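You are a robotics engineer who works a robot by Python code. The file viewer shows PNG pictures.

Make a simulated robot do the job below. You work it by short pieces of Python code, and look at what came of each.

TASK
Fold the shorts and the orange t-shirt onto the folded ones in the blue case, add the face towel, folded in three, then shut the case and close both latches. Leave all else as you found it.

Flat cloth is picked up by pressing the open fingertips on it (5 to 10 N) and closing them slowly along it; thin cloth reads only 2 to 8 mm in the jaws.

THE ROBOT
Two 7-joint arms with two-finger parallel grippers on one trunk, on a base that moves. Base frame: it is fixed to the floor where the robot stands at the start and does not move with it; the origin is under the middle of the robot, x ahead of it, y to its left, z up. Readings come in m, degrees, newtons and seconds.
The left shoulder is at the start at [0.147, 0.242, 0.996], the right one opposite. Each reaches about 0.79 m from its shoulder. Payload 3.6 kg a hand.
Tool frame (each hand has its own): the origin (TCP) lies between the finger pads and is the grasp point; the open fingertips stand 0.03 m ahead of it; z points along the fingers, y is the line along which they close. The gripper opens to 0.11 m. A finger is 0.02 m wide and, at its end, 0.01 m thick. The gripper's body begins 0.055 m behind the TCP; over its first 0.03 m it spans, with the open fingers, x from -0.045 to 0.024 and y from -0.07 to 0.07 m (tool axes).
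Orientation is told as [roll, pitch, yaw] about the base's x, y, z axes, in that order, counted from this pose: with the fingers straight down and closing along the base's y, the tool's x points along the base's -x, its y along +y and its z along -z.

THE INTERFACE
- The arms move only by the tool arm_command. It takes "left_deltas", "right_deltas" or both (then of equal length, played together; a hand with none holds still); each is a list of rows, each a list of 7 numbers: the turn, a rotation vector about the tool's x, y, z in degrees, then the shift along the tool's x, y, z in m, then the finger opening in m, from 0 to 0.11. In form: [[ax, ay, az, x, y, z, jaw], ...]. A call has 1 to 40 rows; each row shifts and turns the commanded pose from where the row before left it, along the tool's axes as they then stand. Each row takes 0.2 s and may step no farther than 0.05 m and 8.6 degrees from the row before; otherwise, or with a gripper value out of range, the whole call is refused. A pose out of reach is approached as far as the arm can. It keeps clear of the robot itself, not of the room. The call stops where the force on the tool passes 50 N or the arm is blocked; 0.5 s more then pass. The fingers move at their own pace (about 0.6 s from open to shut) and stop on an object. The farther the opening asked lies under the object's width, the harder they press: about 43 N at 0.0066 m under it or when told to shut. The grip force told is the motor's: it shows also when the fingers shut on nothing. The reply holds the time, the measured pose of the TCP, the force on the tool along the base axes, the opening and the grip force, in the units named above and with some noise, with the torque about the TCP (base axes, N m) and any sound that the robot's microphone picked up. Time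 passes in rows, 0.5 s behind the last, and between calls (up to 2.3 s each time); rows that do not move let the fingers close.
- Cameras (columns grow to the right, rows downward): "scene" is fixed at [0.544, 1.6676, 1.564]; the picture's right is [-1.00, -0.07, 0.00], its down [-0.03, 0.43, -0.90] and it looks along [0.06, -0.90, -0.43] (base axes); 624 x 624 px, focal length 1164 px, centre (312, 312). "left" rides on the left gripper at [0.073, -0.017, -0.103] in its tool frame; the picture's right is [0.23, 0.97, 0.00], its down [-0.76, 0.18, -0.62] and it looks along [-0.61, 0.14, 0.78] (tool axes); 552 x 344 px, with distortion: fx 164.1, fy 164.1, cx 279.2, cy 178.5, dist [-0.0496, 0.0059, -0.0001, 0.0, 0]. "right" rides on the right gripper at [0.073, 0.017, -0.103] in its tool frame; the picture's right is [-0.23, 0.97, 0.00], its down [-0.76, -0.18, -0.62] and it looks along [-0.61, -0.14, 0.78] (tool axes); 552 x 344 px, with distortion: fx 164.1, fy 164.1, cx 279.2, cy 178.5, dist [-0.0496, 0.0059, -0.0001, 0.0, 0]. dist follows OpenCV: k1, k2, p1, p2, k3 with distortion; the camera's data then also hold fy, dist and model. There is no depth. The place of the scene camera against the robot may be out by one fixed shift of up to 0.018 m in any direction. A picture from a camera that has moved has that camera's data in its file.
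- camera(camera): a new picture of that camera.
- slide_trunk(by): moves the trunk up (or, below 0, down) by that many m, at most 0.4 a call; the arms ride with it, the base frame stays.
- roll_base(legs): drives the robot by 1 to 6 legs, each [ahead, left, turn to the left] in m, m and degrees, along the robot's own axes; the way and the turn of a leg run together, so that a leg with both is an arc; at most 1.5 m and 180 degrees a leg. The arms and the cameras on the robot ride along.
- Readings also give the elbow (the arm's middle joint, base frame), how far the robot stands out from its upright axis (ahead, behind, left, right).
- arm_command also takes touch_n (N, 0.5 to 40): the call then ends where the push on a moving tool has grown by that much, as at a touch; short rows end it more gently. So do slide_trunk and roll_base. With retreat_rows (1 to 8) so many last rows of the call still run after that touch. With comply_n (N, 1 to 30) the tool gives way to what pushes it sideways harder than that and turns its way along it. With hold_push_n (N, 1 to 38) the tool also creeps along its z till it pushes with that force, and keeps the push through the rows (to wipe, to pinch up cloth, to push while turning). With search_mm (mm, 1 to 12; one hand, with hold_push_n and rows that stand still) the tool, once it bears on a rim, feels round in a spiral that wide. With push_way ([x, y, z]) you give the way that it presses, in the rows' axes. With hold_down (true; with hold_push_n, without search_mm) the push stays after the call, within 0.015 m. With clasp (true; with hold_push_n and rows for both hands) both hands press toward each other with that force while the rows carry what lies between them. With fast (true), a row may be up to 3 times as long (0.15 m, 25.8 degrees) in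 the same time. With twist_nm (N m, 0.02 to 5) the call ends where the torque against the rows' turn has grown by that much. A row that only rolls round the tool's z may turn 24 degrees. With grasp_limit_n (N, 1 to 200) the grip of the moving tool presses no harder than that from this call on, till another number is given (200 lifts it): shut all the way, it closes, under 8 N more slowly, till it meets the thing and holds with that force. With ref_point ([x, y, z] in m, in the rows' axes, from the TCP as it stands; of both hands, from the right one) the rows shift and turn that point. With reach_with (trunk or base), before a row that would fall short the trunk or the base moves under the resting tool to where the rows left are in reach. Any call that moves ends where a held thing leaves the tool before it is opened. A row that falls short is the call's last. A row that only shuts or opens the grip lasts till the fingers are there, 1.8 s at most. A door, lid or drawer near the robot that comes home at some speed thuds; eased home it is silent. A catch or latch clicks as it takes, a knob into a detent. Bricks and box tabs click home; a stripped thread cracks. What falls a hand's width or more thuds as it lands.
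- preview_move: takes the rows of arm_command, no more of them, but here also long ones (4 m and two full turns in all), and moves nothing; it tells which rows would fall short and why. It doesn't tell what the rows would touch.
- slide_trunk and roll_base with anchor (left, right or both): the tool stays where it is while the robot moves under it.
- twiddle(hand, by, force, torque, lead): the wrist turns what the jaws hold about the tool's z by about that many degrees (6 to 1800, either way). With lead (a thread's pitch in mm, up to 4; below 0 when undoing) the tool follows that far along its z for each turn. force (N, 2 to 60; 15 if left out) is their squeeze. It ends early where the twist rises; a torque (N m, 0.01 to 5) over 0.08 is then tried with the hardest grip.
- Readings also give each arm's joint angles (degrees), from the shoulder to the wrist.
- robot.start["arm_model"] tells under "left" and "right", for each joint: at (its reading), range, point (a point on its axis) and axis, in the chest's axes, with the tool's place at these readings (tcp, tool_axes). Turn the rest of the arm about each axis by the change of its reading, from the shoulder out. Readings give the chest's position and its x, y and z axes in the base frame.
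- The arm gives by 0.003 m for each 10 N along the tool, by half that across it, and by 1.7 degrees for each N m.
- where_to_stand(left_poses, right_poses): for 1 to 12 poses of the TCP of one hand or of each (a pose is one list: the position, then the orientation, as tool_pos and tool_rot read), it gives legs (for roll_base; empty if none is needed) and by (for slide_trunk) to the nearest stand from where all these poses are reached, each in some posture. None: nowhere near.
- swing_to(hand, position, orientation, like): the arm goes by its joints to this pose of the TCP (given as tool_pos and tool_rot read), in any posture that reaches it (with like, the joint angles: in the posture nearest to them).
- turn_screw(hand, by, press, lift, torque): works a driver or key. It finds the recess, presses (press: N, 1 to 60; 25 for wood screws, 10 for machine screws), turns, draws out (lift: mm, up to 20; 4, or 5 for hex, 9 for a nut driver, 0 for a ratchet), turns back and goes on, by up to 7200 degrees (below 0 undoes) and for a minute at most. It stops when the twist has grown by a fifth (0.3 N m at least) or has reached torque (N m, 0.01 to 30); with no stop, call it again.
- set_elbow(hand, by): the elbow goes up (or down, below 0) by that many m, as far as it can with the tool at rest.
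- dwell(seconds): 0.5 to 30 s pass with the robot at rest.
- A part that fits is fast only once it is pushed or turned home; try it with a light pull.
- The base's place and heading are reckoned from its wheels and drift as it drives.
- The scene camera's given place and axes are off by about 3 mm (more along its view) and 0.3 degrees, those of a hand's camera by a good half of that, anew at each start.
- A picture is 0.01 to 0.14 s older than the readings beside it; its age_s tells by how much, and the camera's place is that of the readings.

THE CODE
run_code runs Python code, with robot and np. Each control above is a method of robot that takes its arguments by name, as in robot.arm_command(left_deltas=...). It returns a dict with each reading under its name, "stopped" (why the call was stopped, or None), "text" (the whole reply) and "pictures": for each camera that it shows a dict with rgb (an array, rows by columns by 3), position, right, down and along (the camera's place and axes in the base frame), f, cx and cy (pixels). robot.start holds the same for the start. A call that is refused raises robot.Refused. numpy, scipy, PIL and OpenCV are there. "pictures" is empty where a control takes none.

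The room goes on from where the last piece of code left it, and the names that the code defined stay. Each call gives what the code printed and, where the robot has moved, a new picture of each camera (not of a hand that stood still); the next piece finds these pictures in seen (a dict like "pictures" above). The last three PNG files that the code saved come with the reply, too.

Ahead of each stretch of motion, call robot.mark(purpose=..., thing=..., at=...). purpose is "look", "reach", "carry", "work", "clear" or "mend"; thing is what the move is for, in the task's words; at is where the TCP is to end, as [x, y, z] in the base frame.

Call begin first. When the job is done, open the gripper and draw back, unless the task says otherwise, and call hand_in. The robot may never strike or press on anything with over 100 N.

Request:
begin()

```text
The code runs in /workdir/runs/start0.
clock: 0.0
left_tool_pos: [0.3648, 0.4328, 0.9611]
left_tool_rot: [0.0, 0.3, -0.1]
left_ft_force: [0.0, 0.0, 0.0]
left_moment: [0.0, 0.0, 0.0]
left_finger_gap: 0.1099
left_finger_force: 0.0
left_joint angles: [117.0, -16.4, 62.2, 125.2, 11.5, 141.8, 10.1]
left_elbow: [0.4501, 0.1789, 1.0431]
right_tool_pos: [0.3486, 0.0059, 1.0254]
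right_tool_rot: [-0.3, 0.3, -0.3]
right_ft_force: [0.0, 0.0, 0.0]
right_moment: [0.0, 0.0, 0.0]
right_finger_gap: 0.1099
right_finger_force: 0.2
right_joint angles: [140.6, 10.2, -72.8, 111.0, -96.0, 121.9, -113.6]
right_elbow: [0.4141, -0.2693, 1.1582]
trunk travel left (down, up): [-0.117, 0.647]
robot x, y, heading: [0.0008, 0.0019, -0.2]
stands out: [0.52, 0.3, 0.5, 0.33]
chest position: [0.1289, 0.0003, 1.003]
chest axes: [[0.9342, 0.0, -0.3569], [0.0, 1.0, -0.0001], [0.3569, 0.0001, 0.9342]]
at 0 s; pictures: scene, right, left
```

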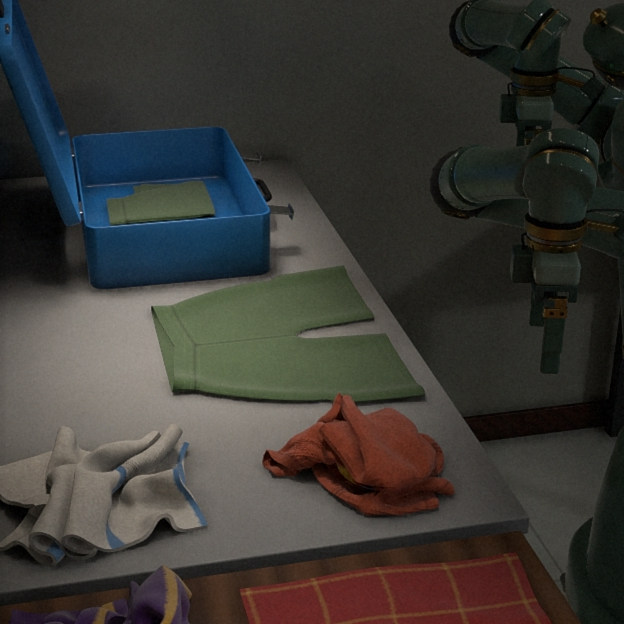

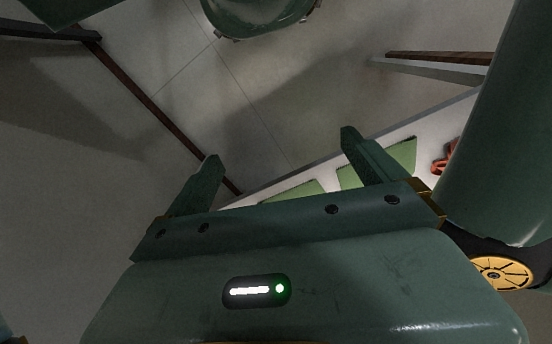

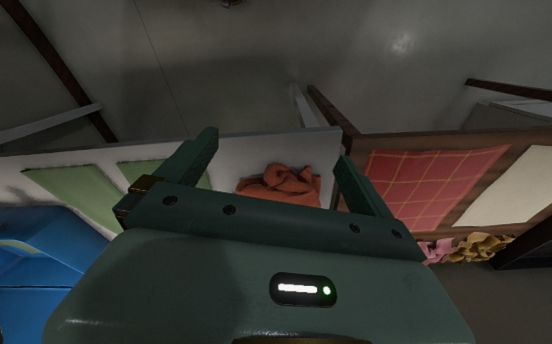

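```python
import json
from PIL import Image
s=robot.start
for k,v in s.items():
    if k=='pictures':
        for c,p in v.items():
            print(c,{kk:(vv if kk!='rgb' else vv.shape) for kk,vv in p.items()})
    elif k!='text': print(k,v)
def up(rgb,name,box=None,sc=2,gain=1.0,gamma=1.0):
    a=np.asarray(rgb).astype(float)/255
    a=np.clip(a*gain,0,1)**gamma
    im=Image.fromarray((a*255).astype(np.uint8))
    if box: im=im.crop(box)
    im=im.resize((int(im.width*sc),int(im.height*sc)),Image.BICUBIC)
    im.save(name)
up(s['pictures']['scene']['rgb'],'scene.png',sc=2,gamma=0.7)
up(s['pictures']['left']['rgb'],'left.png',sc=2.5,gamma=0.7)
up(s['pictures']['right']['rgb'],'right.png',sc=2.5,gamma=0.7)
print([m for m in dir(robot) if not m.startswith('_')])
```

```text
stopped None
clock 0.0
left_tool_pos [0.3648, 0.4328, 0.9611]
left_tool_rot [0.0, 0.3, -0.1]
left_ft_force [0.0, 0.0, 0.0]
left_moment [0.0, 0.0, 0.0]
left_finger_gap 0.1099
left_finger_force 0.0
left_joint angles [117.0, -16.4, 62.2, 125.2, 11.5, 141.8, 10.1]
left_elbow [0.4501, 0.1789, 1.0431]
right_tool_pos [0.3486, 0.0059, 1.0254]
right_tool_rot [-0.3, 0.3, -0.3]
right_ft_force [0.0, 0.0, 0.0]
right_moment [0.0, 0.0, 0.0]
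right_finger_gap 0.1099
right_finger_force 0.2
right_joint angles [140.6, 10.2, -72.8, 111.0, -96.0, 121.9, -113.6]
right_elbow [0.4141, -0.2693, 1.1582]
trunk travel left (down, up) [-0.117, 0.647]
robot x, y, heading [0.0008, 0.0019, -0.2]
stands out [0.52, 0.3, 0.5, 0.33]
chest position [0.1289, 0.0003, 1.003]
chest axes [[0.9342, 0.0, -0.3569], [0.0, 1.0, -0.0001], [0.3569, 0.0001, 0.9342]]
scene {'position': array([0.544 , 1.6676, 1.564 ]), 'right': array([-0.9978, -0.0661,  0.    ]), 'down': array([-0.0287,  0.4331, -0.9009]), 'along': array([ 0.0595, -0.8989, -0.4341]), 'f': 1164.4, 'cx': 312.0, 'cy': 312.0, 'age_s': 0.052, 'rgb': (624, 624, 3)}
right {'position': array([0.2767, 0.0232, 1.1286]), 'right': array([ 0.2325,  0.9726, -0.0053]), 'down': array([ 0.7628, -0.1789,  0.6214]), 'along': array([ 0.6033, -0.1486, -0.7835]), 'f': 164.1, 'cx': 279.2, 'cy': 178.5, 'fy': 164.1, 'dist': array([-0.0496,  0.0059, -0.0001,  0.    ,  0.    ]), 'model': 'radial', 'age_s': 0.041, 'rgb': (344, 552, 3)}
left {'position': array([0.2923, 0.416 , 1.0648]), 'right': array([-0.2253,  0.9743,  0.0014]), 'down': array([0.7643, 0.176 , 0.6204]), 'along': array([ 0.6042,  0.1409, -0.7843]), 'f': 164.1, 'cx': 279.2, 'cy': 178.5, 'fy': 164.1, 'dist': array([-0.0496,  0.0059, -0.0001,  0.    ,  0.    ]), 'model': 'radial', 'age_s': 0.031, 'rgb': (344, 552, 3)}
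arm_model {'left': {'at': [117.01, -16.36, 62.21, 125.16, 11.49, 141.85, 10.13], 'range': [[-66.0, 170.0], [-23.0, 147.0], [-147.0, 147.0], [2.0, 144.0], [-164.0, 164.0], [-164.0, 164.0], [-172.0, 172.0]], 'point': [[0.0192, 0.1736, 0.0001], [0.0192, 0.2416, 0.0001], [0.0992, 0.2153, 0.0409], [0.2861, 0.1785, 0.1516], [0.262, 0.2649, 0.1876], [0.1672, 0.4326, 0.223], [0.1866, 0.4326, 0.1715]], 'axis': [[0.0, -1.0, -0.0001], [-0.4548, -0.0001, 0.8906], [-0.8546, 0.2816, -0.4363], [-0.5192, -0.4474, 0.7281], [0.4841, -0.8561, -0.1809], [-0.32, -0.8525, 0.4133], [-0.3528, -0.0006, 0.9357]], 'slides': [False, False, False, False, False, False, False], 'tcp': [0.2343, 0.4327, 0.0452], 'tool_axes': [[-0.9357, 0.0015, -0.3528], [0.0012, 1.0, 0.0011], [0.3528, 0.0006, -0.9357]]}, 'right': {'at': [140.59, 10.18, -72.84, 111.0, -95.98, 121.87, -113.63], 'range': [[-66.0, 170.0], [-23.0, 147.0], [-147.0, 147.0], [2.0, 144.0], [-164.0, 164.0], [-164.0, 164.0], [-172.0, 172.0]], 'point': [[0.0192, -0.1738, 0.0001], [0.0192, -0.2418, 0.0001], [0.0777, -0.2584, 0.0713], [0.2105, -0.2696, 0.2467], [0.1952, -0.1778, 0.2729], [0.1293, 0.0066, 0.2777], [0.1487, 0.0063, 0.2262]], 'axis': [[0.0, -1.0, -0.0001], [0.773, 0.0001, -0.6344], [0.6244, -0.1769, 0.7608], [-0.7717, -0.2904, 0.5658], [-0.3367, 0.9413, 0.024], [-0.5634, 0.349, -0.7489], [0.3529, -0.0047, -0.9356]], 'slides': [False, False, False, False, False, False, False], 'tcp': [0.1963, 0.0056, 0.0999], 'tool_axes': [[-0.9356, 0.0053, -0.353], [0.0066, 1.0, -0.0026], [0.3529, -0.0047, -0.9356]]}}
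['Refused', 'start']
at 0 s; pictures: scene.png, left.png, right.png
```

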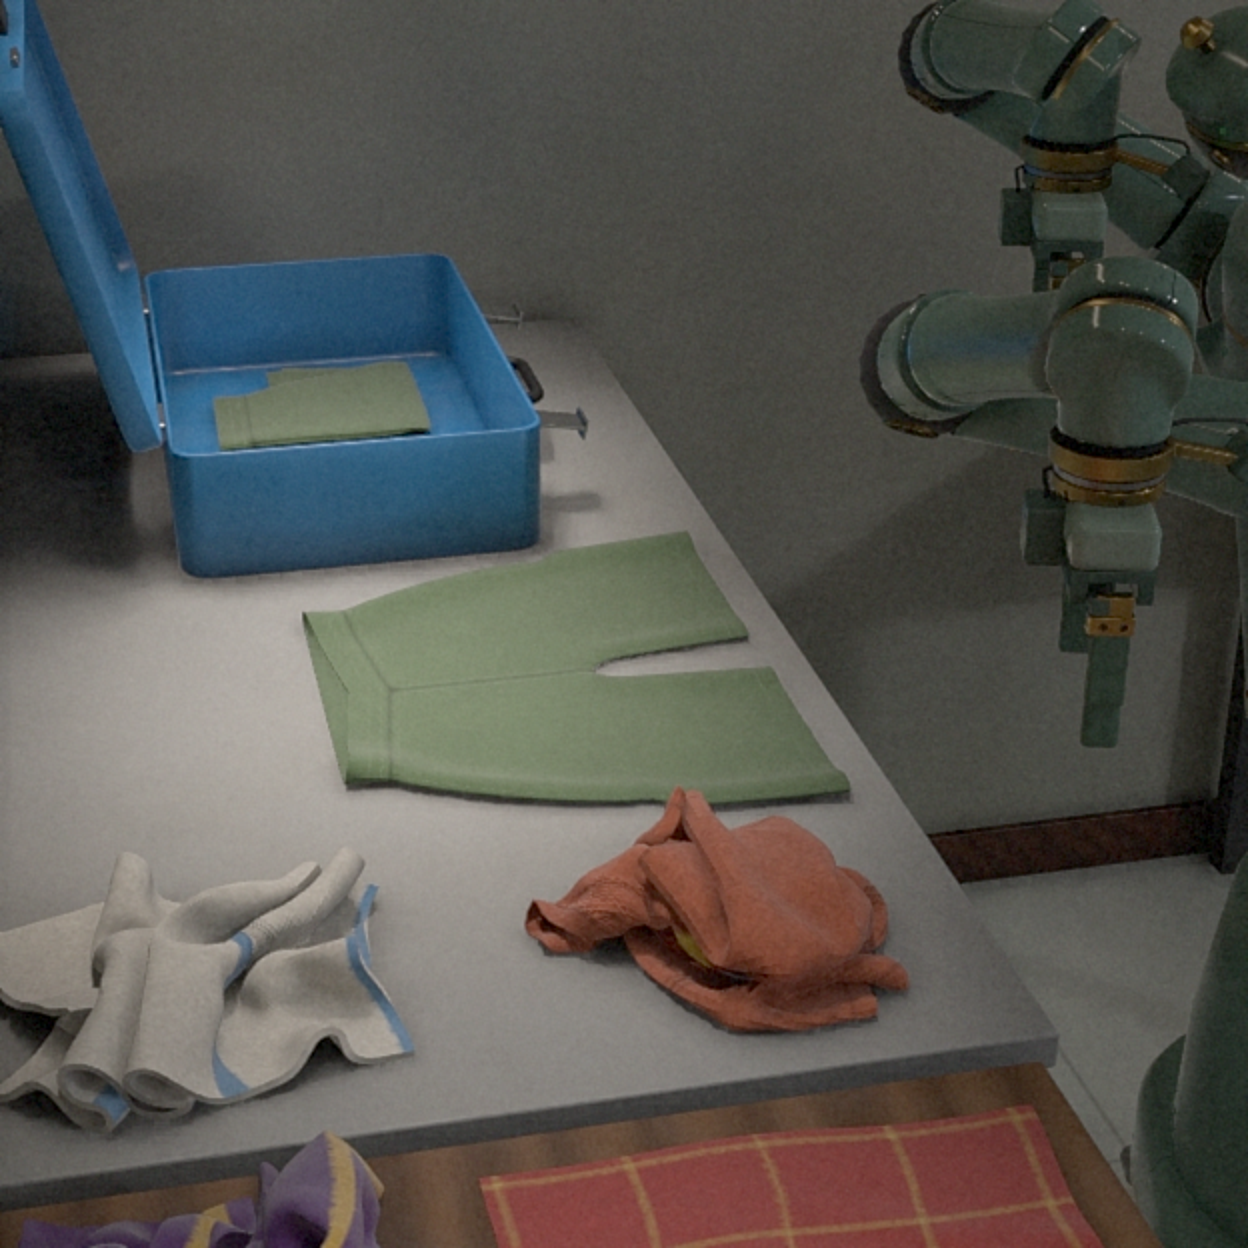

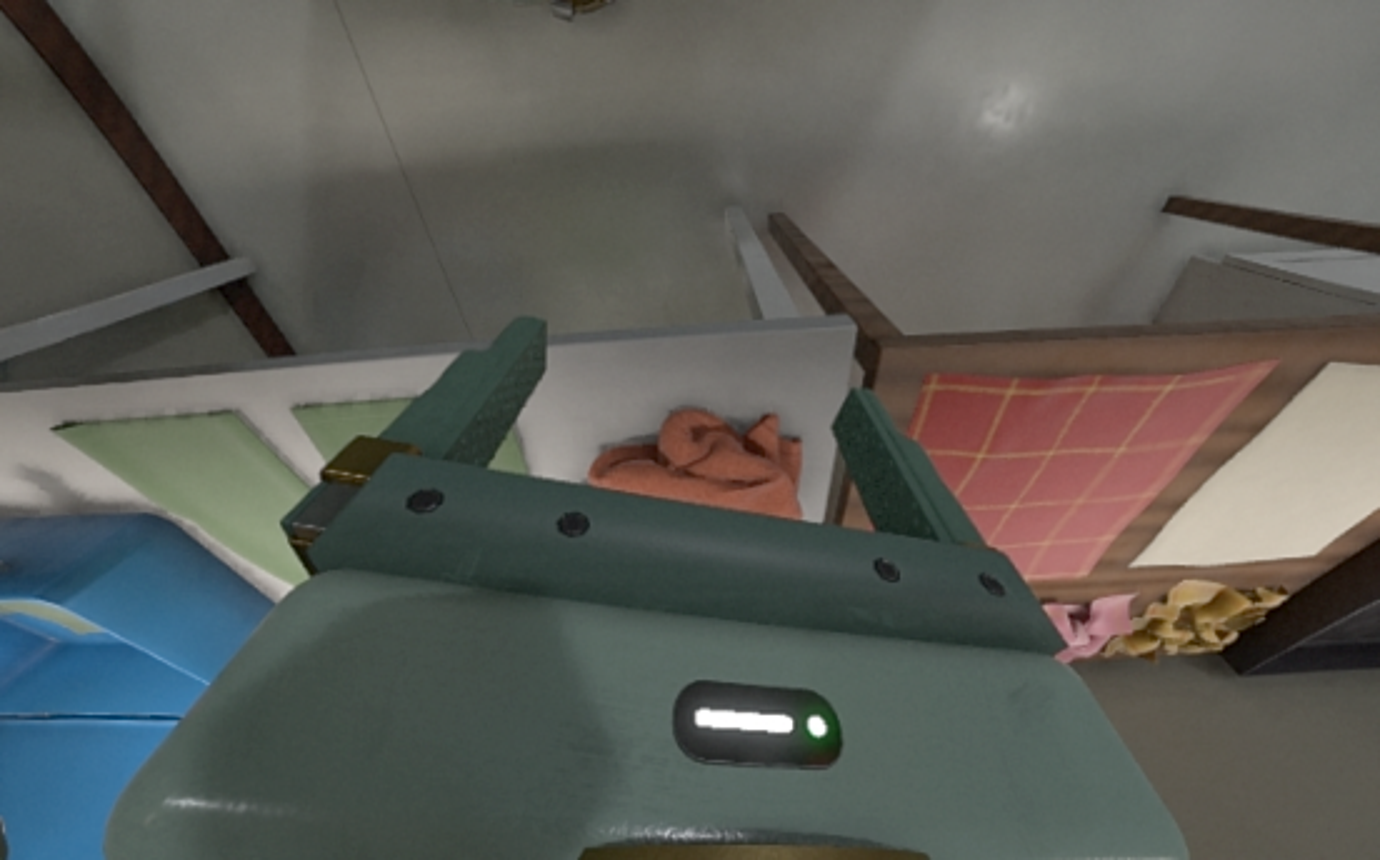

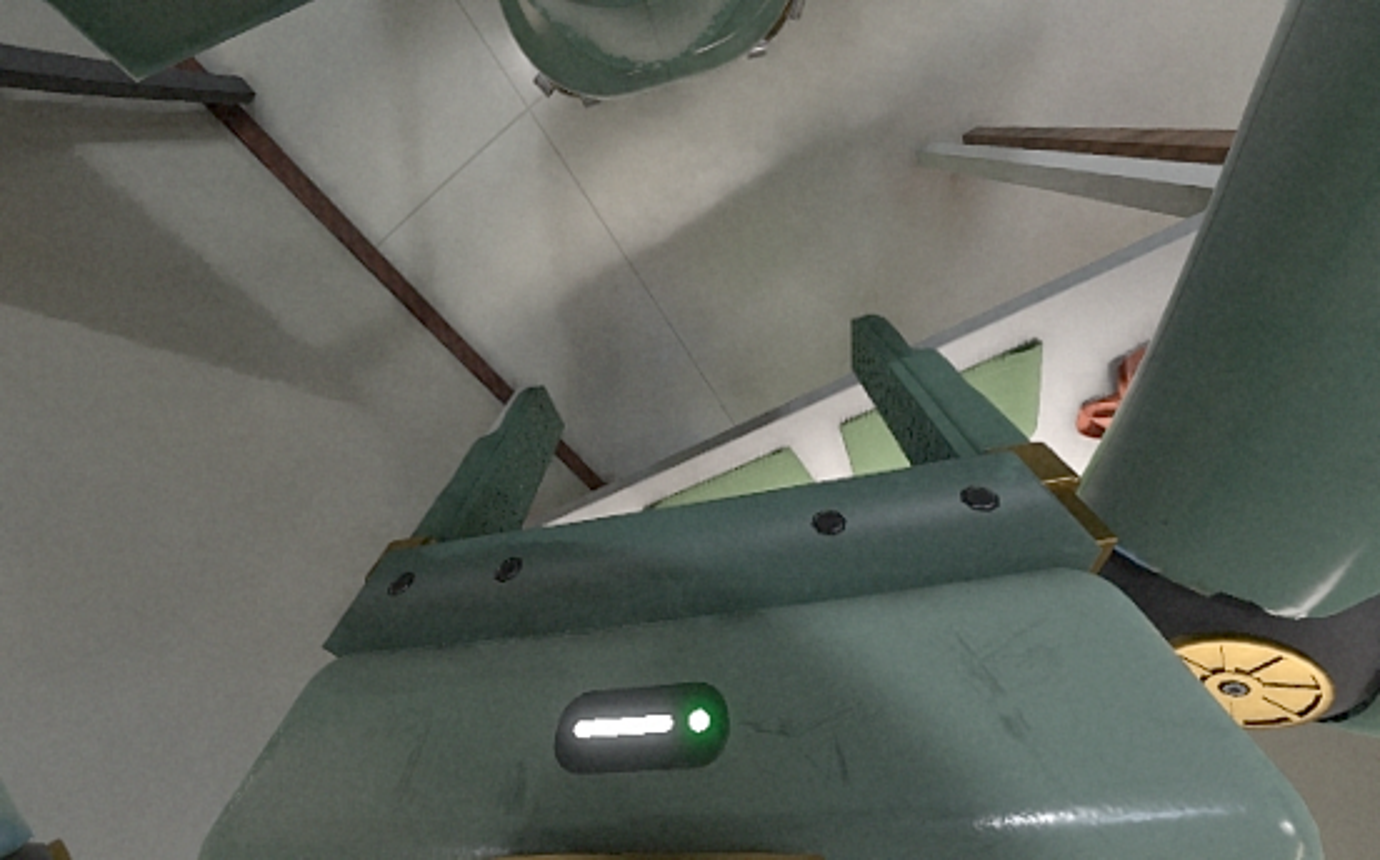

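```python
import cv2
from scipy.spatial.transform import Rotation as Rot
from PIL import ImageDraw
def Kd(p):
    K=np.array([[p['f'],0,p['cx']],[0,p.get('fy',p['f']),p['cy']],[0,0,1.]])
    d=np.array(p.get('dist',np.zeros(5)),float)
    return K,d
def ray(p,uv):
    K,d=Kd(p)
    x=cv2.undistortPointsIter(np.array([[uv]],float),K,d,None,None,(cv2.TERM_CRITERIA_COUNT|cv2.TERM_CRITERIA_EPS,100,1e-9))[0,0]
    v=x[0]*np.array(p['right'])+x[1]*np.array(p['down'])+np.array(p['along'])
    return np.array(p['position'],float),v/np.linalg.norm(v)
def onz(p,uv,z):
    o,v=ray(p,uv); return o+v*(z-o[2])/v[2]
def proj(p,P):
    P=np.atleast_2d(np.array(P,float))-np.array(p['position'])
    X=P@np.array(p['right']);Y=P@np.array(p['down']);Z=P@np.array(p['along'])
    K,d=Kd(p)
    Zs=np.where(Z>1e-3,Z,1e-3)
    x=X/Zs;y=Y/Zs;r2=x*x+y*y
    k=1+d[0]*r2+d[1]*r2**2+d[4]*r2**3
    xd=x*k+2*d[2]*x*y+d[3]*(r2+2*x*x); yd=y*k+d[2]*(r2+2*y*y)+2*d[3]*x*y
    u=K[0,0]*xd+K[0,2];v=K[1,1]*yd+K[1,2]
    bad=(Z<=1e-3)|(r2>9)
    u[bad]=-1e4;v[bad]=-1e4
    return np.stack([u,v],1)
def tri(*obs):
    A=np.zeros((3,3));b=np.zeros(3);R=[]
    for p,uv in obs:
        o,v=ray(p,uv);M=np.eye(3)-np.outer(v,v);A+=M;b+=M@o;R.append((o,M))
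    X=np.linalg.solve(A,b)
    return X.round(4),[round(float(np.linalg.norm(M@(X-o))),4) for o,M in R]
def zoom(p,name,box,sc=4,gamma=0.7,step=20,pts=None):
    rgb=p['rgb'] if isinstance(p,dict) else p
    a=(np.clip(np.asarray(rgb)/255.,0,1)**gamma*255).astype(np.uint8)
    im=Image.fromarray(a).crop(box); im=im.resize((int(im.width*sc),int(im.height*sc)),Image.BICUBIC)
    d=ImageDraw.Draw(im)
    for u in range((box[0]//step+1)*step,box[2],step):
        x=(u-box[0]+.5)*sc; d.line([(x,0),(x,8)],fill='yellow'); d.text((x+2,8),str(u),fill='yellow')
    for v in range((box[1]//step+1)*step,box[3],step):
        y=(v-box[1]+.5)*sc; d.line([(0,y),(8,y)],fill='yellow'); d.text((10,y-5),str(v),fill='yellow')
    if pts is not None:
        for i,(u,v) in enumerate(proj(p,pts)):
            x=(u-box[0]+.5)*sc;y=(v-box[1]+.5)*sc
            d.ellipse([x-3,y-3,x+3,y+3],outline='red'); d.text((x+4,y),str(i),fill='red')
    im.save(name)
def ortho(p,name,z,xr,yr,res=0.001,gamma=0.7,grid=0.05,pts=None):
    # top view: up = +x, left = +y
    xs=np.arange(xr[1],xr[0],-res); ys=np.arange(yr[1],yr[0],-res)
    Y,X=np.meshgrid(ys,xs)
    uv=proj(p,np.stack([X.ravel(),Y.ravel(),np.full(X.size,z)],1)).astype(np.float32)
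    a=(np.clip(np.asarray(p['rgb'])/255.,0,1)**gamma*255).astype(np.uint8)
    out=cv2.remap(a,uv[:,0].reshape(X.shape),uv[:,1].reshape(X.shape),cv2.INTER_CUBIC)
    im=Image.fromarray(out); d=ImageDraw.Draw(im,'RGBA')
    for x in np.arange(np.ceil(xr[0]/grid)*grid,xr[1],grid):
        r=(xr[1]-x)/res; d.line([(0,r),(im.width,r)],fill=(255,255,0,60)); d.text((2,r-11),'%.2f'%x,fill='yellow')
    for y in np.arange(np.ceil(yr[0]/grid)*grid,yr[1],grid):
        c=(yr[1]-y)/res; d.line([(c,0),(c,im.height)],fill=(255,255,0,60)); d.text((c+2,2),'%.2f'%y,fill='yellow')
    if pts is not None:
        for i,q in enumerate(pts):
            c=(yr[1]-q[1])/res;r=(xr[1]-q[0])/res
            d.ellipse([c-4,r-4,c+4,r+4],outline='red',width=2); d.text((c+5,r),str(i),fill='red')
    if name: im.save(name)
    return out
S0=s['pictures']['scene'];L0=s['pictures']['left'];R0=s['pictures']['right']
print('corner',tri((S0,(528,518)),(L0,(341,130))))
print('shorts leg L outer',tri((S0,(424,396)),(R0,(416,137))))
print('shorts leg L inner',tri((S0,(386,334)),(R0,(337,170)),(L0,(117,163))))
print('shorts leg R inner',tri((S0,(374,319)),(R0,(315,179)),(L0,(95,164))))
print('shorts leg R outer',tri((S0,(344,266)),(L0,(21,171))))
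zoom(S0,'a.png',(0,0,320,300),4)
zoom(S0,'b.png',(240,370,480,540),5)
zoom(S0,'c.png',(0,400,240,580),5)
```

```text
corner (array([0.3745, 0.5546, 0.7742]), [0.0048, 0.0048])
shorts leg L outer (array([0.4893, 0.2925, 0.7822]), [0.0066, 0.0066])
shorts leg L inner (array([0.5442, 0.1145, 0.7822]), [0.008, 0.0069, 0.0057])
shorts leg R inner (array([0.5631, 0.0564, 0.7783]), [0.0081, 0.0076, 0.0062])
shorts leg R outer (array([ 0.6078, -0.0993,  0.7961]), [0.0007, 0.0007])
at 0 s; pictures: a.png, b.png, c.png
```

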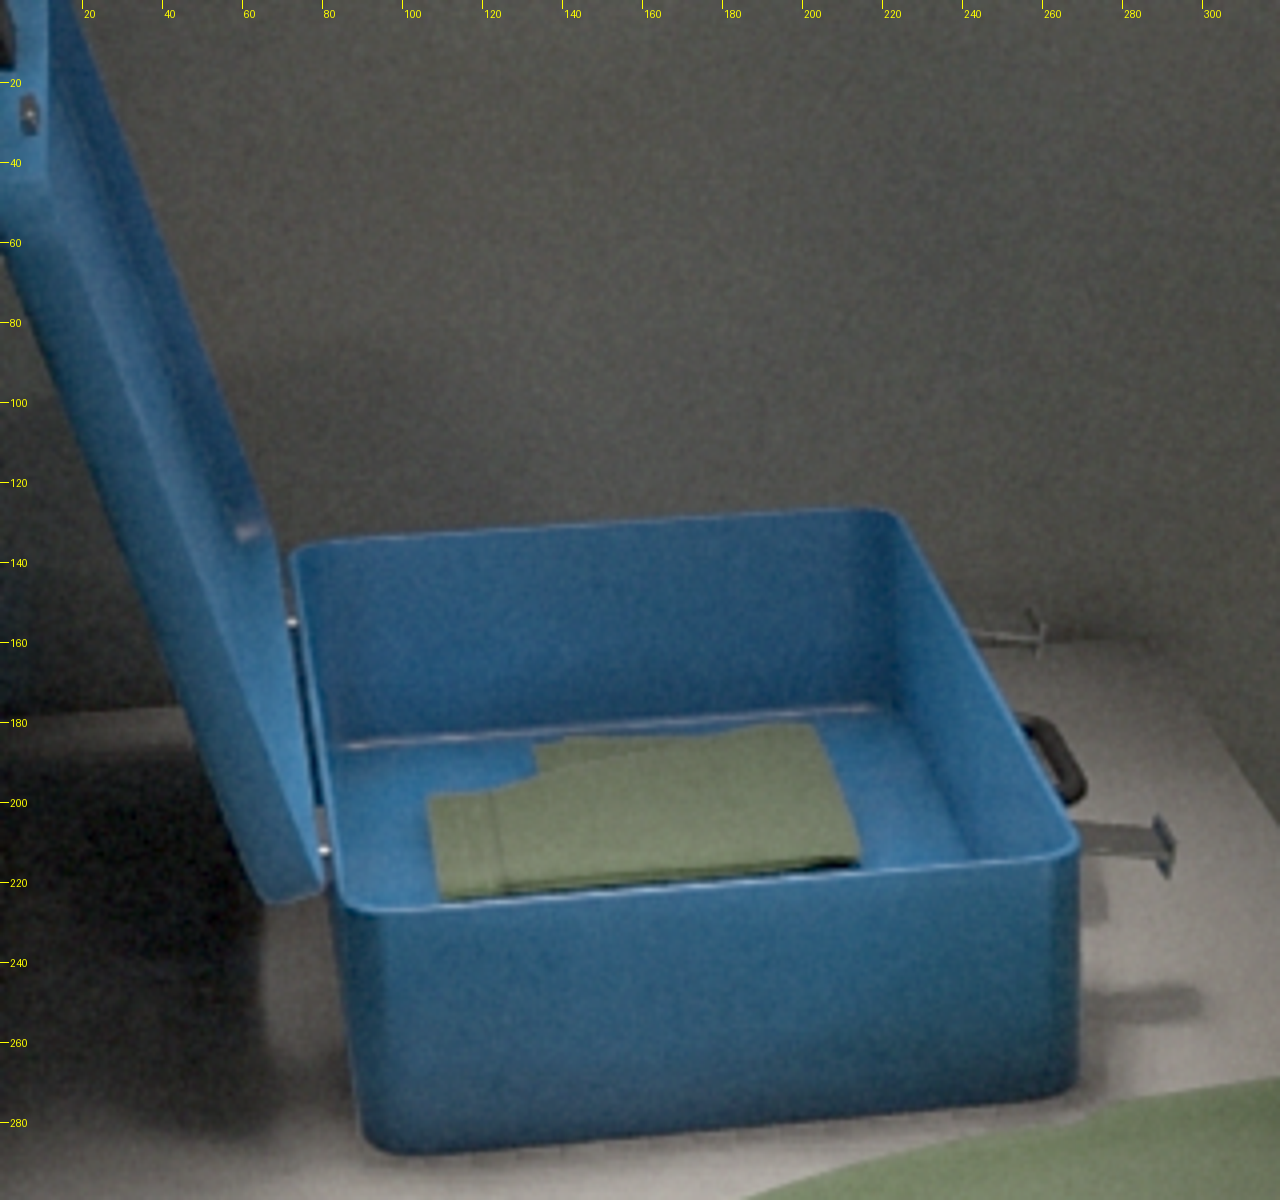

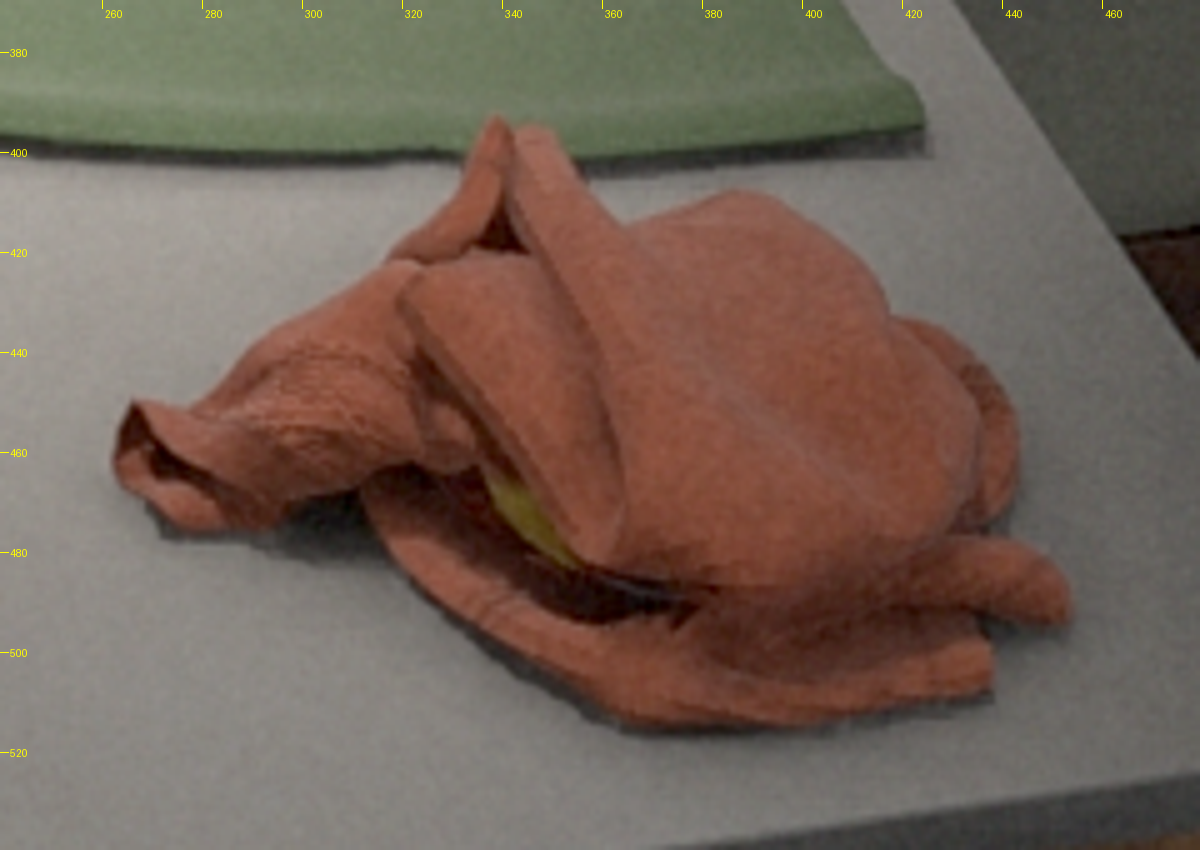

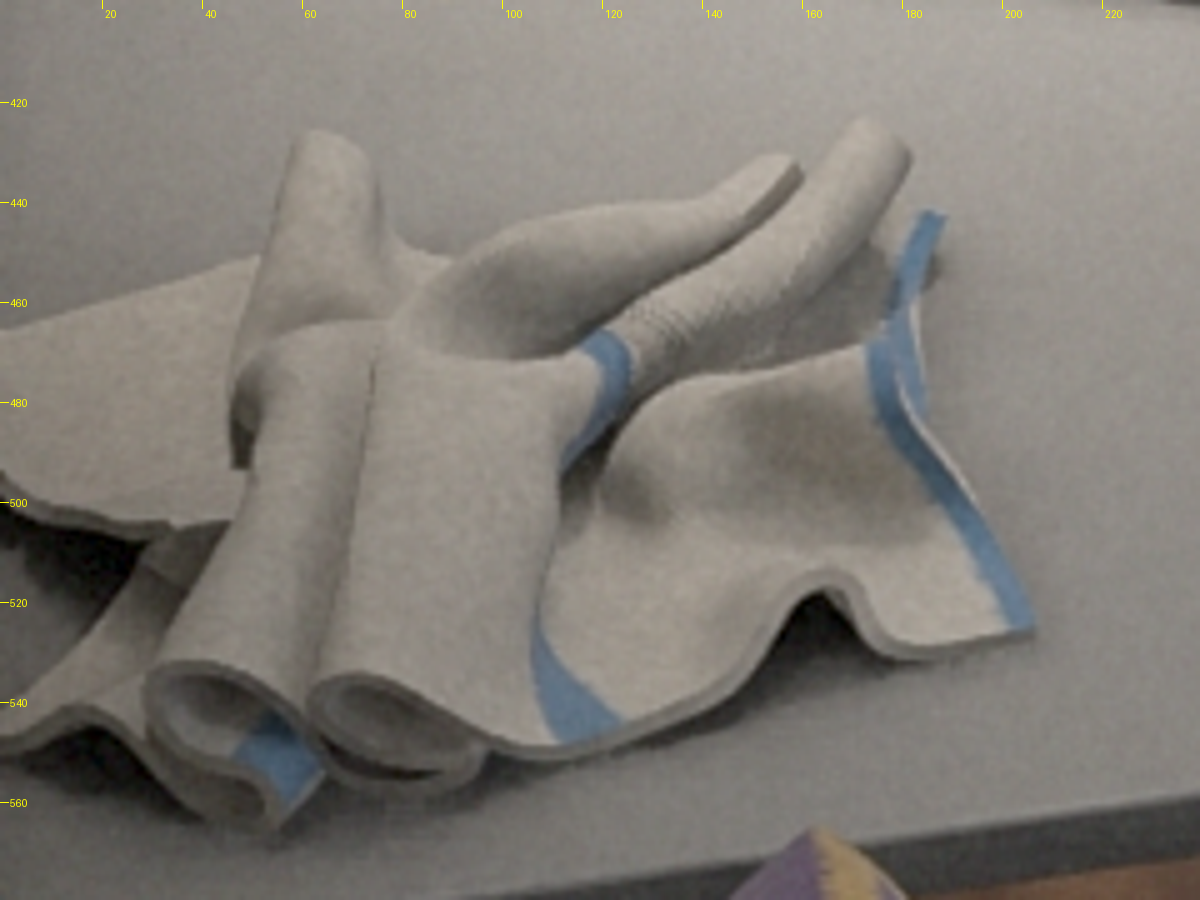

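```python
ZT=0.772
ortho(S0,'o.png',ZT,(0.2,1.35),(-0.85,0.85),res=0.00125,grid=0.1)
ortho(L0,'ol.png',ZT,(0.0,1.35),(-0.85,1.35),res=0.002,grid=0.1)
for n,uv in dict(tc=(528,518),tfar=(285,160),tback=(0,581),c_b_back=(90,288),c_b_front=(269,274),wl=(173,393),wr=(151,306),crotch=(298,336),ll_o=(424,396),ll_i=(386,334),rl_i=(374,319),rl_o=(344,266)).items():
    print(n,onz(S0,uv,ZT).round(3))
```

```text
tc [0.37  0.554 0.772]
tfar [ 0.76  -0.719  0.772]
tback [0.939 0.704 0.772]
c_b_back [ 1.021 -0.039  0.772]
c_b_front [ 0.734 -0.114  0.772]
wl [0.826 0.295 0.772]
wr [0.908 0.023 0.772]
crotch [0.668 0.112 0.772]
ll_o [0.483 0.281 0.772]
ll_i [0.536 0.096 0.772]
rl_i [0.555 0.046 0.772]
rl_o [ 0.61  -0.156  0.772]
at 0 s; pictures: o.png, ol.png
```

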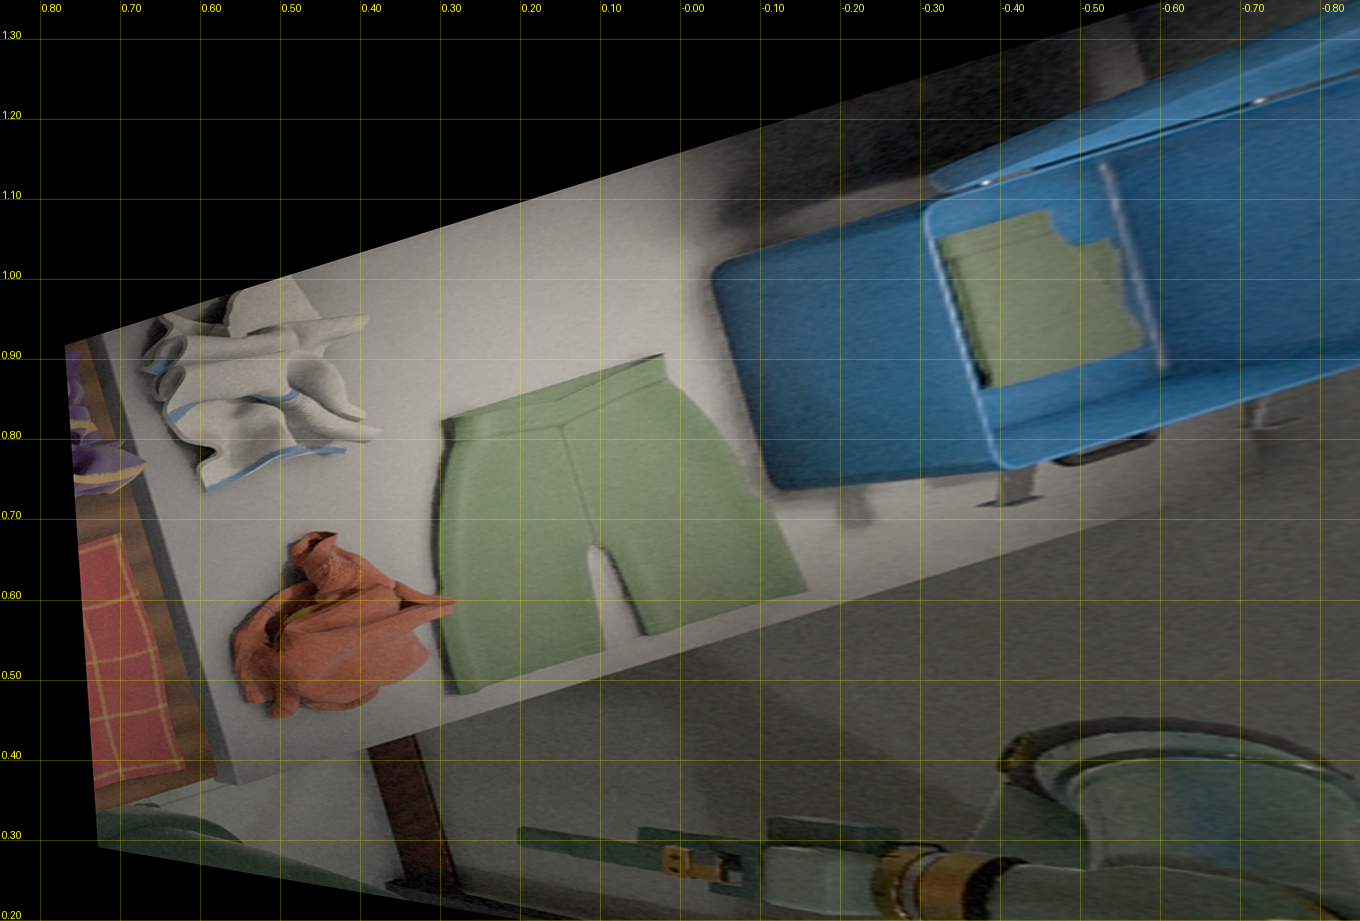

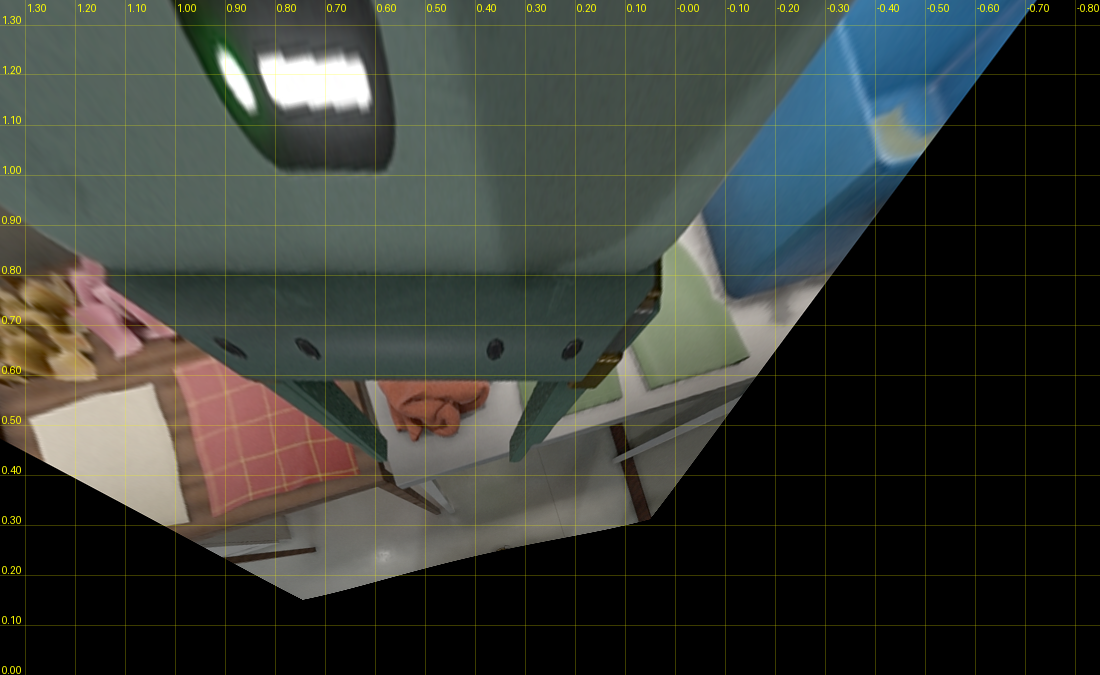

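```python
import time
TH=np.radians(16.0)
RT=Rot.from_euler('z',TH).as_matrix()
def W(u,v=None,z=None):
    q=np.array(u,float) if v is None else np.array([u,v,z],float)
    return q@RT.T
def T(P): return (np.array(P,float)@RT)
RD=np.diag([-1.,1,-1])
def Rrpy(r): return Rot.from_euler('xyz',r,degrees=True).as_matrix()@RD
def rpy(R): return Rot.from_matrix(R@RD).as_euler('xyz',degrees=True)
def RTb(roll=0,pitch=0,yaw=0): return RT@Rrpy([roll,pitch,yaw])   # orientation told in the table frame
def onzT(p,uv,z): return T(onz(p,uv,z)).round(4)
def triT(*o):
    X,e=tri(*o); return T(X).round(4),e
def orthoT(p,name,z,ur,vr,res=0.001,gamma=0.7,grid=0.05,pts=None,ret=False):
    q=dict(p)
    for k in ('position','right','down','along'): q[k]=T(p[k])
    return ortho(q,name,z,ur,vr,res,gamma,grid,pts)
def avg(cam,n=6):
    ps=[robot.camera(camera=cam)['pictures'][cam] for i in range(n)]
    p=dict(ps[-1]); p['rgb']=np.mean([q['rgb'].astype(float) for q in ps],0)
    for k in ('position','right','down','along'): p[k]=np.mean([q[k] for q in ps],0)
    return p
t0=time.time()
SA=avg('scene',8)
print(time.time()-t0)
zoom(SA,'a.png',(0,0,624,624),2,gamma=0.6,step=50)
orthoT(SA,'o.png',ZT,(0.4,1.2),(-1.0,0.6),res=0.00115,grid=0.05)
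for n,uv in dict(tc=(528,518),tfar=(285,160),tback=(0,581),c_b_back=(90,288),c_b_front=(269,274),wl=(173,393),wr=(151,306),crotch=(298,336),ll_o=(424,396),ll_i=(386,334),rl_i=(374,319),rl_o=(344,266)).items():
    print(n,onzT(S0,uv,ZT))
for z in (0.05,0.15,0.25): print('base front',onz(R0,(245,38),z))
for z in (0.87,0.88,0.89):
    print(z,[onzT(S0,uv,z) for uv in [(84,227),(271,212),(223,126),(72,135)]])
```

```text
2.0556399822235107
tc [0.508  0.4306 0.772 ]
tfar [ 0.5324 -0.9011  0.772 ]
tback [1.0967 0.4182 0.772 ]
c_b_back [ 0.9709 -0.3187  0.772 ]
c_b_front [ 0.6744 -0.3124  0.772 ]
wl [0.8749 0.0561 0.772 ]
wr [ 0.8795 -0.2287  0.772 ]
crotch [ 0.673  -0.0766  0.772 ]
ll_o [0.5415 0.1367 0.772 ]
ll_i [ 0.542  -0.0551  0.772 ]
rl_i [ 0.5464 -0.1087  0.772 ]
rl_o [ 0.5432 -0.3186  0.772 ]
base front [ 0.1754478  -0.13844667  0.05      ]
base front [ 0.18483517 -0.12345996  0.15      ]
base front [ 0.19422254 -0.10847325  0.25      ]
0.87 [array([ 0.9715, -0.3423,  0.87  ]), array([ 0.6634, -0.3452,  0.87  ]), array([ 0.6704, -0.8534,  0.87  ]), array([ 0.9754, -0.8557,  0.87  ])]
0.88 [array([ 0.9716, -0.3164,  0.88  ]), array([ 0.668 , -0.3193,  0.88  ]), array([ 0.6749, -0.8201,  0.88  ]), array([ 0.9755, -0.8224,  0.88  ])]
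0.89 [array([ 0.9718, -0.2905,  0.89  ]), array([ 0.6726, -0.2934,  0.89  ]), array([ 0.6794, -0.7869,  0.89  ]), array([ 0.9756, -0.7892,  0.89  ])]
at 0 s; pictures: a.png, o.png
```

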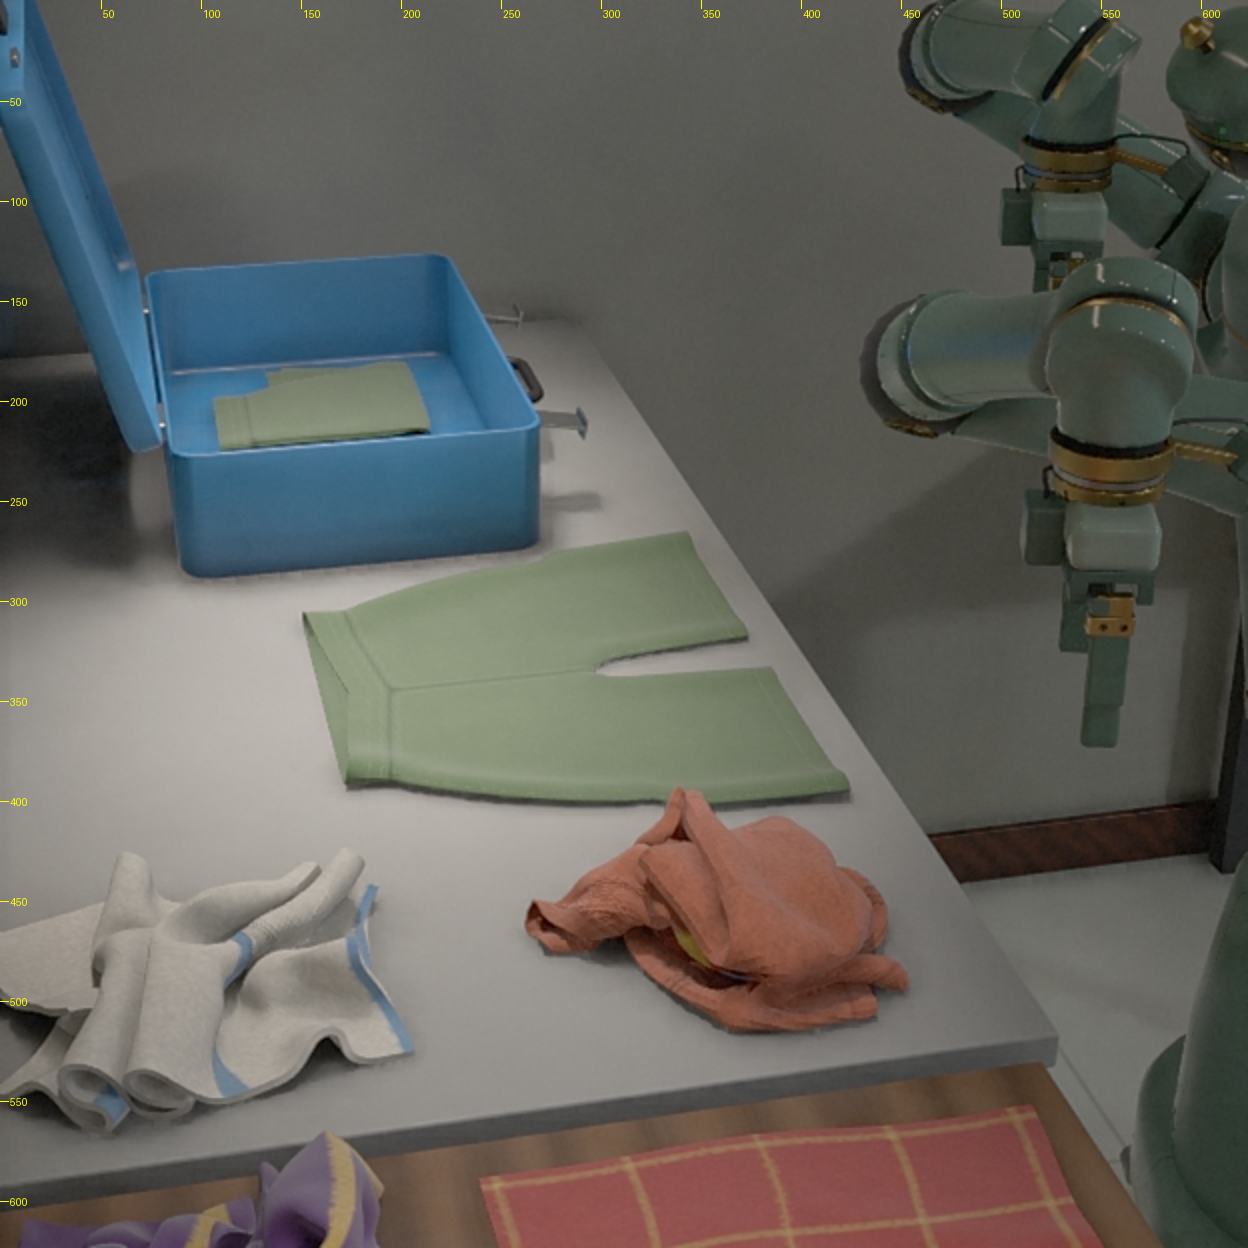

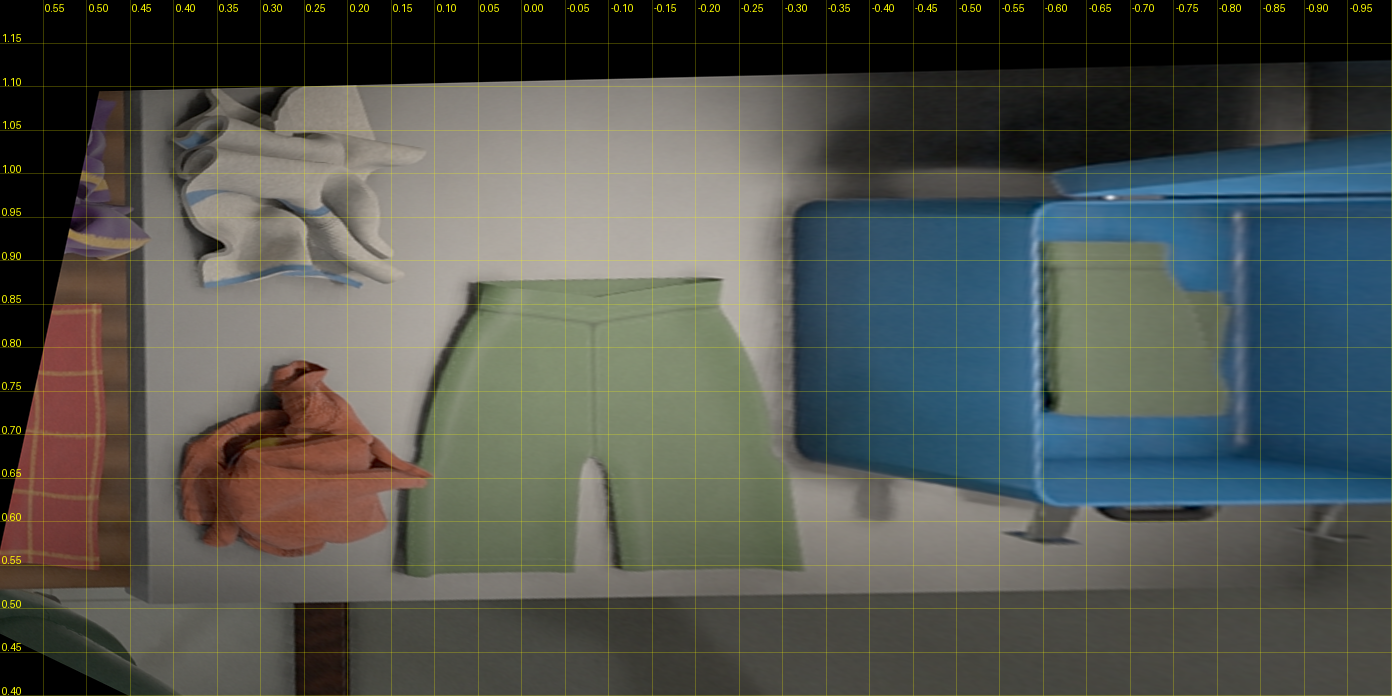

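```python
from scipy.spatial.transform import Slerp
from scipy.interpolate import PchipInterpolator, CubicSpline
TH=np.radians(16.4); RT=Rot.from_euler('z',TH).as_matrix()
st={k:v for k,v in robot.start.items() if k not in('pictures','text','arm_model')}
JAW={'left':0.11,'right':0.11}
def upd(r):
    for k,v in r.items():
        if k not in('pictures','text'): st[k]=v
    return r
def pose(h): return T(st[h+'_tool_pos']),Rrpy(st[h+'_tool_rot'])
def rpyT(R): return rpy(RT.T@R).round(1)
def show(r=None,full=False):
    if r is not None:
        if r.get('stopped'): print('STOPPED:',r['stopped'])
        if full: print(r['text'])
        else:
            for ln in r['text'].split('\n'):
                if not any(ln.startswith(k) for k in ('clock','left_','right_','trunk travel','robot x','stands out','chest ')): print('  |',ln)
    for h in('left','right'):
        p,R=pose(h)
        print(h[0].upper(),p.round(4),rpyT(R),'F',T(st[h+'_ft_force']).round(1),'gap',st[h+'_finger_gap'],'gf',st[h+'_finger_force'],'elb',T(st[h+'_elbow']).round(2),'q',np.round(st[h+'_joint angles']).astype(int).tolist())
    b=st['robot x, y, heading']; print('base',T([b[0],b[1],0])[:2].round(3),round(b[2]-np.degrees(TH),1),'chest',T(st['chest position']).round(3),'out',st['stands out'],'t',st['clock'])
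def to_rows(h,seq,start=None):
    p,R=start if start else pose(h); rows=[]
    for q,Q,j in seq:
        w=Rot.from_matrix(R.T@Q).as_rotvec(degrees=True); d=R.T@W(np.array(q)-p)
        rows.append([*map(float,w),*map(float,d),float(np.clip(j,0,0.11))]); p,R=np.array(q,float),Q
    return rows
def curve(h,wps,start=None,M=400):
    # wps: list of (pos or None, R or None, jaw or None); smooth curve through them
    p,R=start if start else pose(h); P=[p];Rs=[R];J=[JAW[h]]
    for w in wps:
        w=list(w)+[None]*(3-len(w))
        P.append(P[-1] if w[0] is None else np.array(w[0],float)); Rs.append(Rs[-1] if w[1] is None else w[1]); J.append(J[-1] if w[2] is None else w[2])
    return np.array(P),Rs,np.array(J)
def plan(left=None,right=None,v=0.035,w=6.5,n=None,ease=True,starts={}):
    C={h:curve(h,x,starts.get(h)) for h,x in(('left',left),('right',right)) if x}
    same=len({len(c[0]) for c in C.values()})==1
    seg={}
    for h,(P,Rs,J) in C.items():
        seg[h]=np.array([max(np.linalg.norm(P[i+1]-P[i])/v,np.degrees(Rot.from_matrix(Rs[i].T@Rs[i+1]).magnitude())/w,abs(J[i+1]-J[i])/0.04,1e-3) for i in range(len(P)-1)])
    if same:
        m=np.max(list(seg.values()),0); seg={h:m for h in seg}
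    N=n or int(np.ceil(max(x.sum() for x in seg.values())))+(2 if ease else 0)
    while True:
        out={}
        sp=np.ones(N)
        if ease and N>=4: sp[0]=sp[-1]=0.35; sp[1]=sp[-2]=0.75
        tt=np.cumsum(sp)/sp.sum()
        ok=True
        for h,(P,Rs,J) in C.items():
            k=np.r_[0,np.cumsum(seg[h])]/seg[h].sum(); k[-1]=1
            t=np.clip(tt,0,1)
            pp=PchipInterpolator(k,P)(t); rr=Slerp(k,Rot.from_matrix(np.array(Rs)))(t).as_matrix(); jj=np.interp(t,k,J)
            rows=to_rows(h,list(zip(pp,rr,jj)),starts.get(h)); out[h+'_deltas']=rows
            a=np.array(rows)
            if np.linalg.norm(a[:,3:6],axis=1).max()>0.0495 or np.linalg.norm(a[:,:3],axis=1).max()>8.5: ok=False
        if ok: return out
        N+=1
def run(d,quiet=False,**kw):
    N=len(next(iter(d.values())))
    parts=int(np.ceil(N/40)); idx=np.array_split(np.arange(N),parts)
    for ix in idx:
        r=upd(robot.arm_command(**{k:[x[i] for i in ix] for k,x in d.items()},**kw))
        for k,x in d.items(): JAW[k[:-7]]=x[ix[-1]][6]
        if r.get('stopped'): break
    if not quiet: show(r)
    elif r.get('stopped'): print('STOPPED:',r['stopped'])
    return r
def go(left=None,right=None,v=0.035,w=6.5,n=None,ease=True,quiet=False,**kw):
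    return run(plan(left,right,v,w,n,ease),quiet,**kw)
def prev(left=None,right=None,**kw):
    d=plan(left,right,**kw); N=len(next(iter(d.values())))
    if N>40: d=plan(left,right,**{**kw,'v':0.049,'w':8.4,'ease':False}); d={k:x[:40] for k,x in d.items()}
    r=robot.preview_move(**d); print(N,'rows:',r['text']); return r
def mark(purpose,thing,at): robot.mark(purpose=purpose,thing=thing,at=[float(x) for x in W(at)])
def P6(p,R): return [*map(float,W(p)),*map(float,rpy(R))]
def roll_to(u,v,hd=0.0,**kw):
    b=st['robot x, y, heading']; a=np.radians(b[2]); d=W(u,v,0)[:2]-np.array(b[:2]); dth=np.degrees(TH)+hd-b[2]
    # a leg with a turn is an arc: undo that
    c,s_=np.cos(a),np.sin(a); loc=np.array([c*d[0]+s_*d[1],-s_*d[0]+c*d[1]]); t=np.radians(dth)
    if abs(t)>1e-3:
        V=np.array([[np.sin(t),-(1-np.cos(t))],[1-np.cos(t),np.sin(t)]])/t; loc=np.linalg.solve(V,loc)
    r=upd(robot.roll_base(legs=[[float(loc[0]),float(loc[1]),float(dth)]],**kw)); show(r); return r
def trunk(by,**kw):
    r=upd(robot.slide_trunk(by=float(by),**kw)); show(r); print('travel',st['trunk travel left (down, up)']); return r
show()
z=ZT+0.03
r=robot.where_to_stand(left_poses=[P6([0.86,0.04,z],RTb()),P6([0.86,-0.21,z],RTb())],right_poses=[P6([0.56,0.12,z],RTb()),P6([0.56,-0.29,z],RTb())]); print(r['text'])
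r=robot.where_to_stand(left_poses=[P6([0.56,0.12,z],RTb()),P6([0.56,-0.29,z],RTb())],right_poses=[P6([0.86,0.04,z],RTb()),P6([0.86,-0.21,z],RTb())]); print(r['text'])
prev(right=[([0.6,-0.3,1.1],RTb())])
```

```text
L [0.4722 0.3122 0.9611] [  0.    0.3 -16.5] F [0. 0. 0.] gap 0.1099 gf 0.0 elb [0.48 0.04 1.04] q [117, -16, 62, 125, 12, 142, 10]
R [ 0.3361 -0.0928  1.0254] [ -0.3   0.3 -16.7] F [0. 0. 0.] gap 0.1099 gf 0.2 elb [ 0.32 -0.38  1.16] q [141, 10, -73, 111, -96, 122, -114]
base [0.001 0.002] -16.6 chest [ 0.124 -0.036  1.003] out [0.52, 0.3, 0.5, 0.33] t 0.0
legs: None
by: None
legs: None
by: None
12 rows: right hand would fall short: row 8, 9, 10, 11, 12 (row 8: joint 7 at its end (1 is at the shoulder); short by 0.026 m and 2.0 degrees; another posture of the arm reaches the last pose; with reach_with the robot looks for a place from which the rows are in reach)
at 0 s; pictures: scene
```

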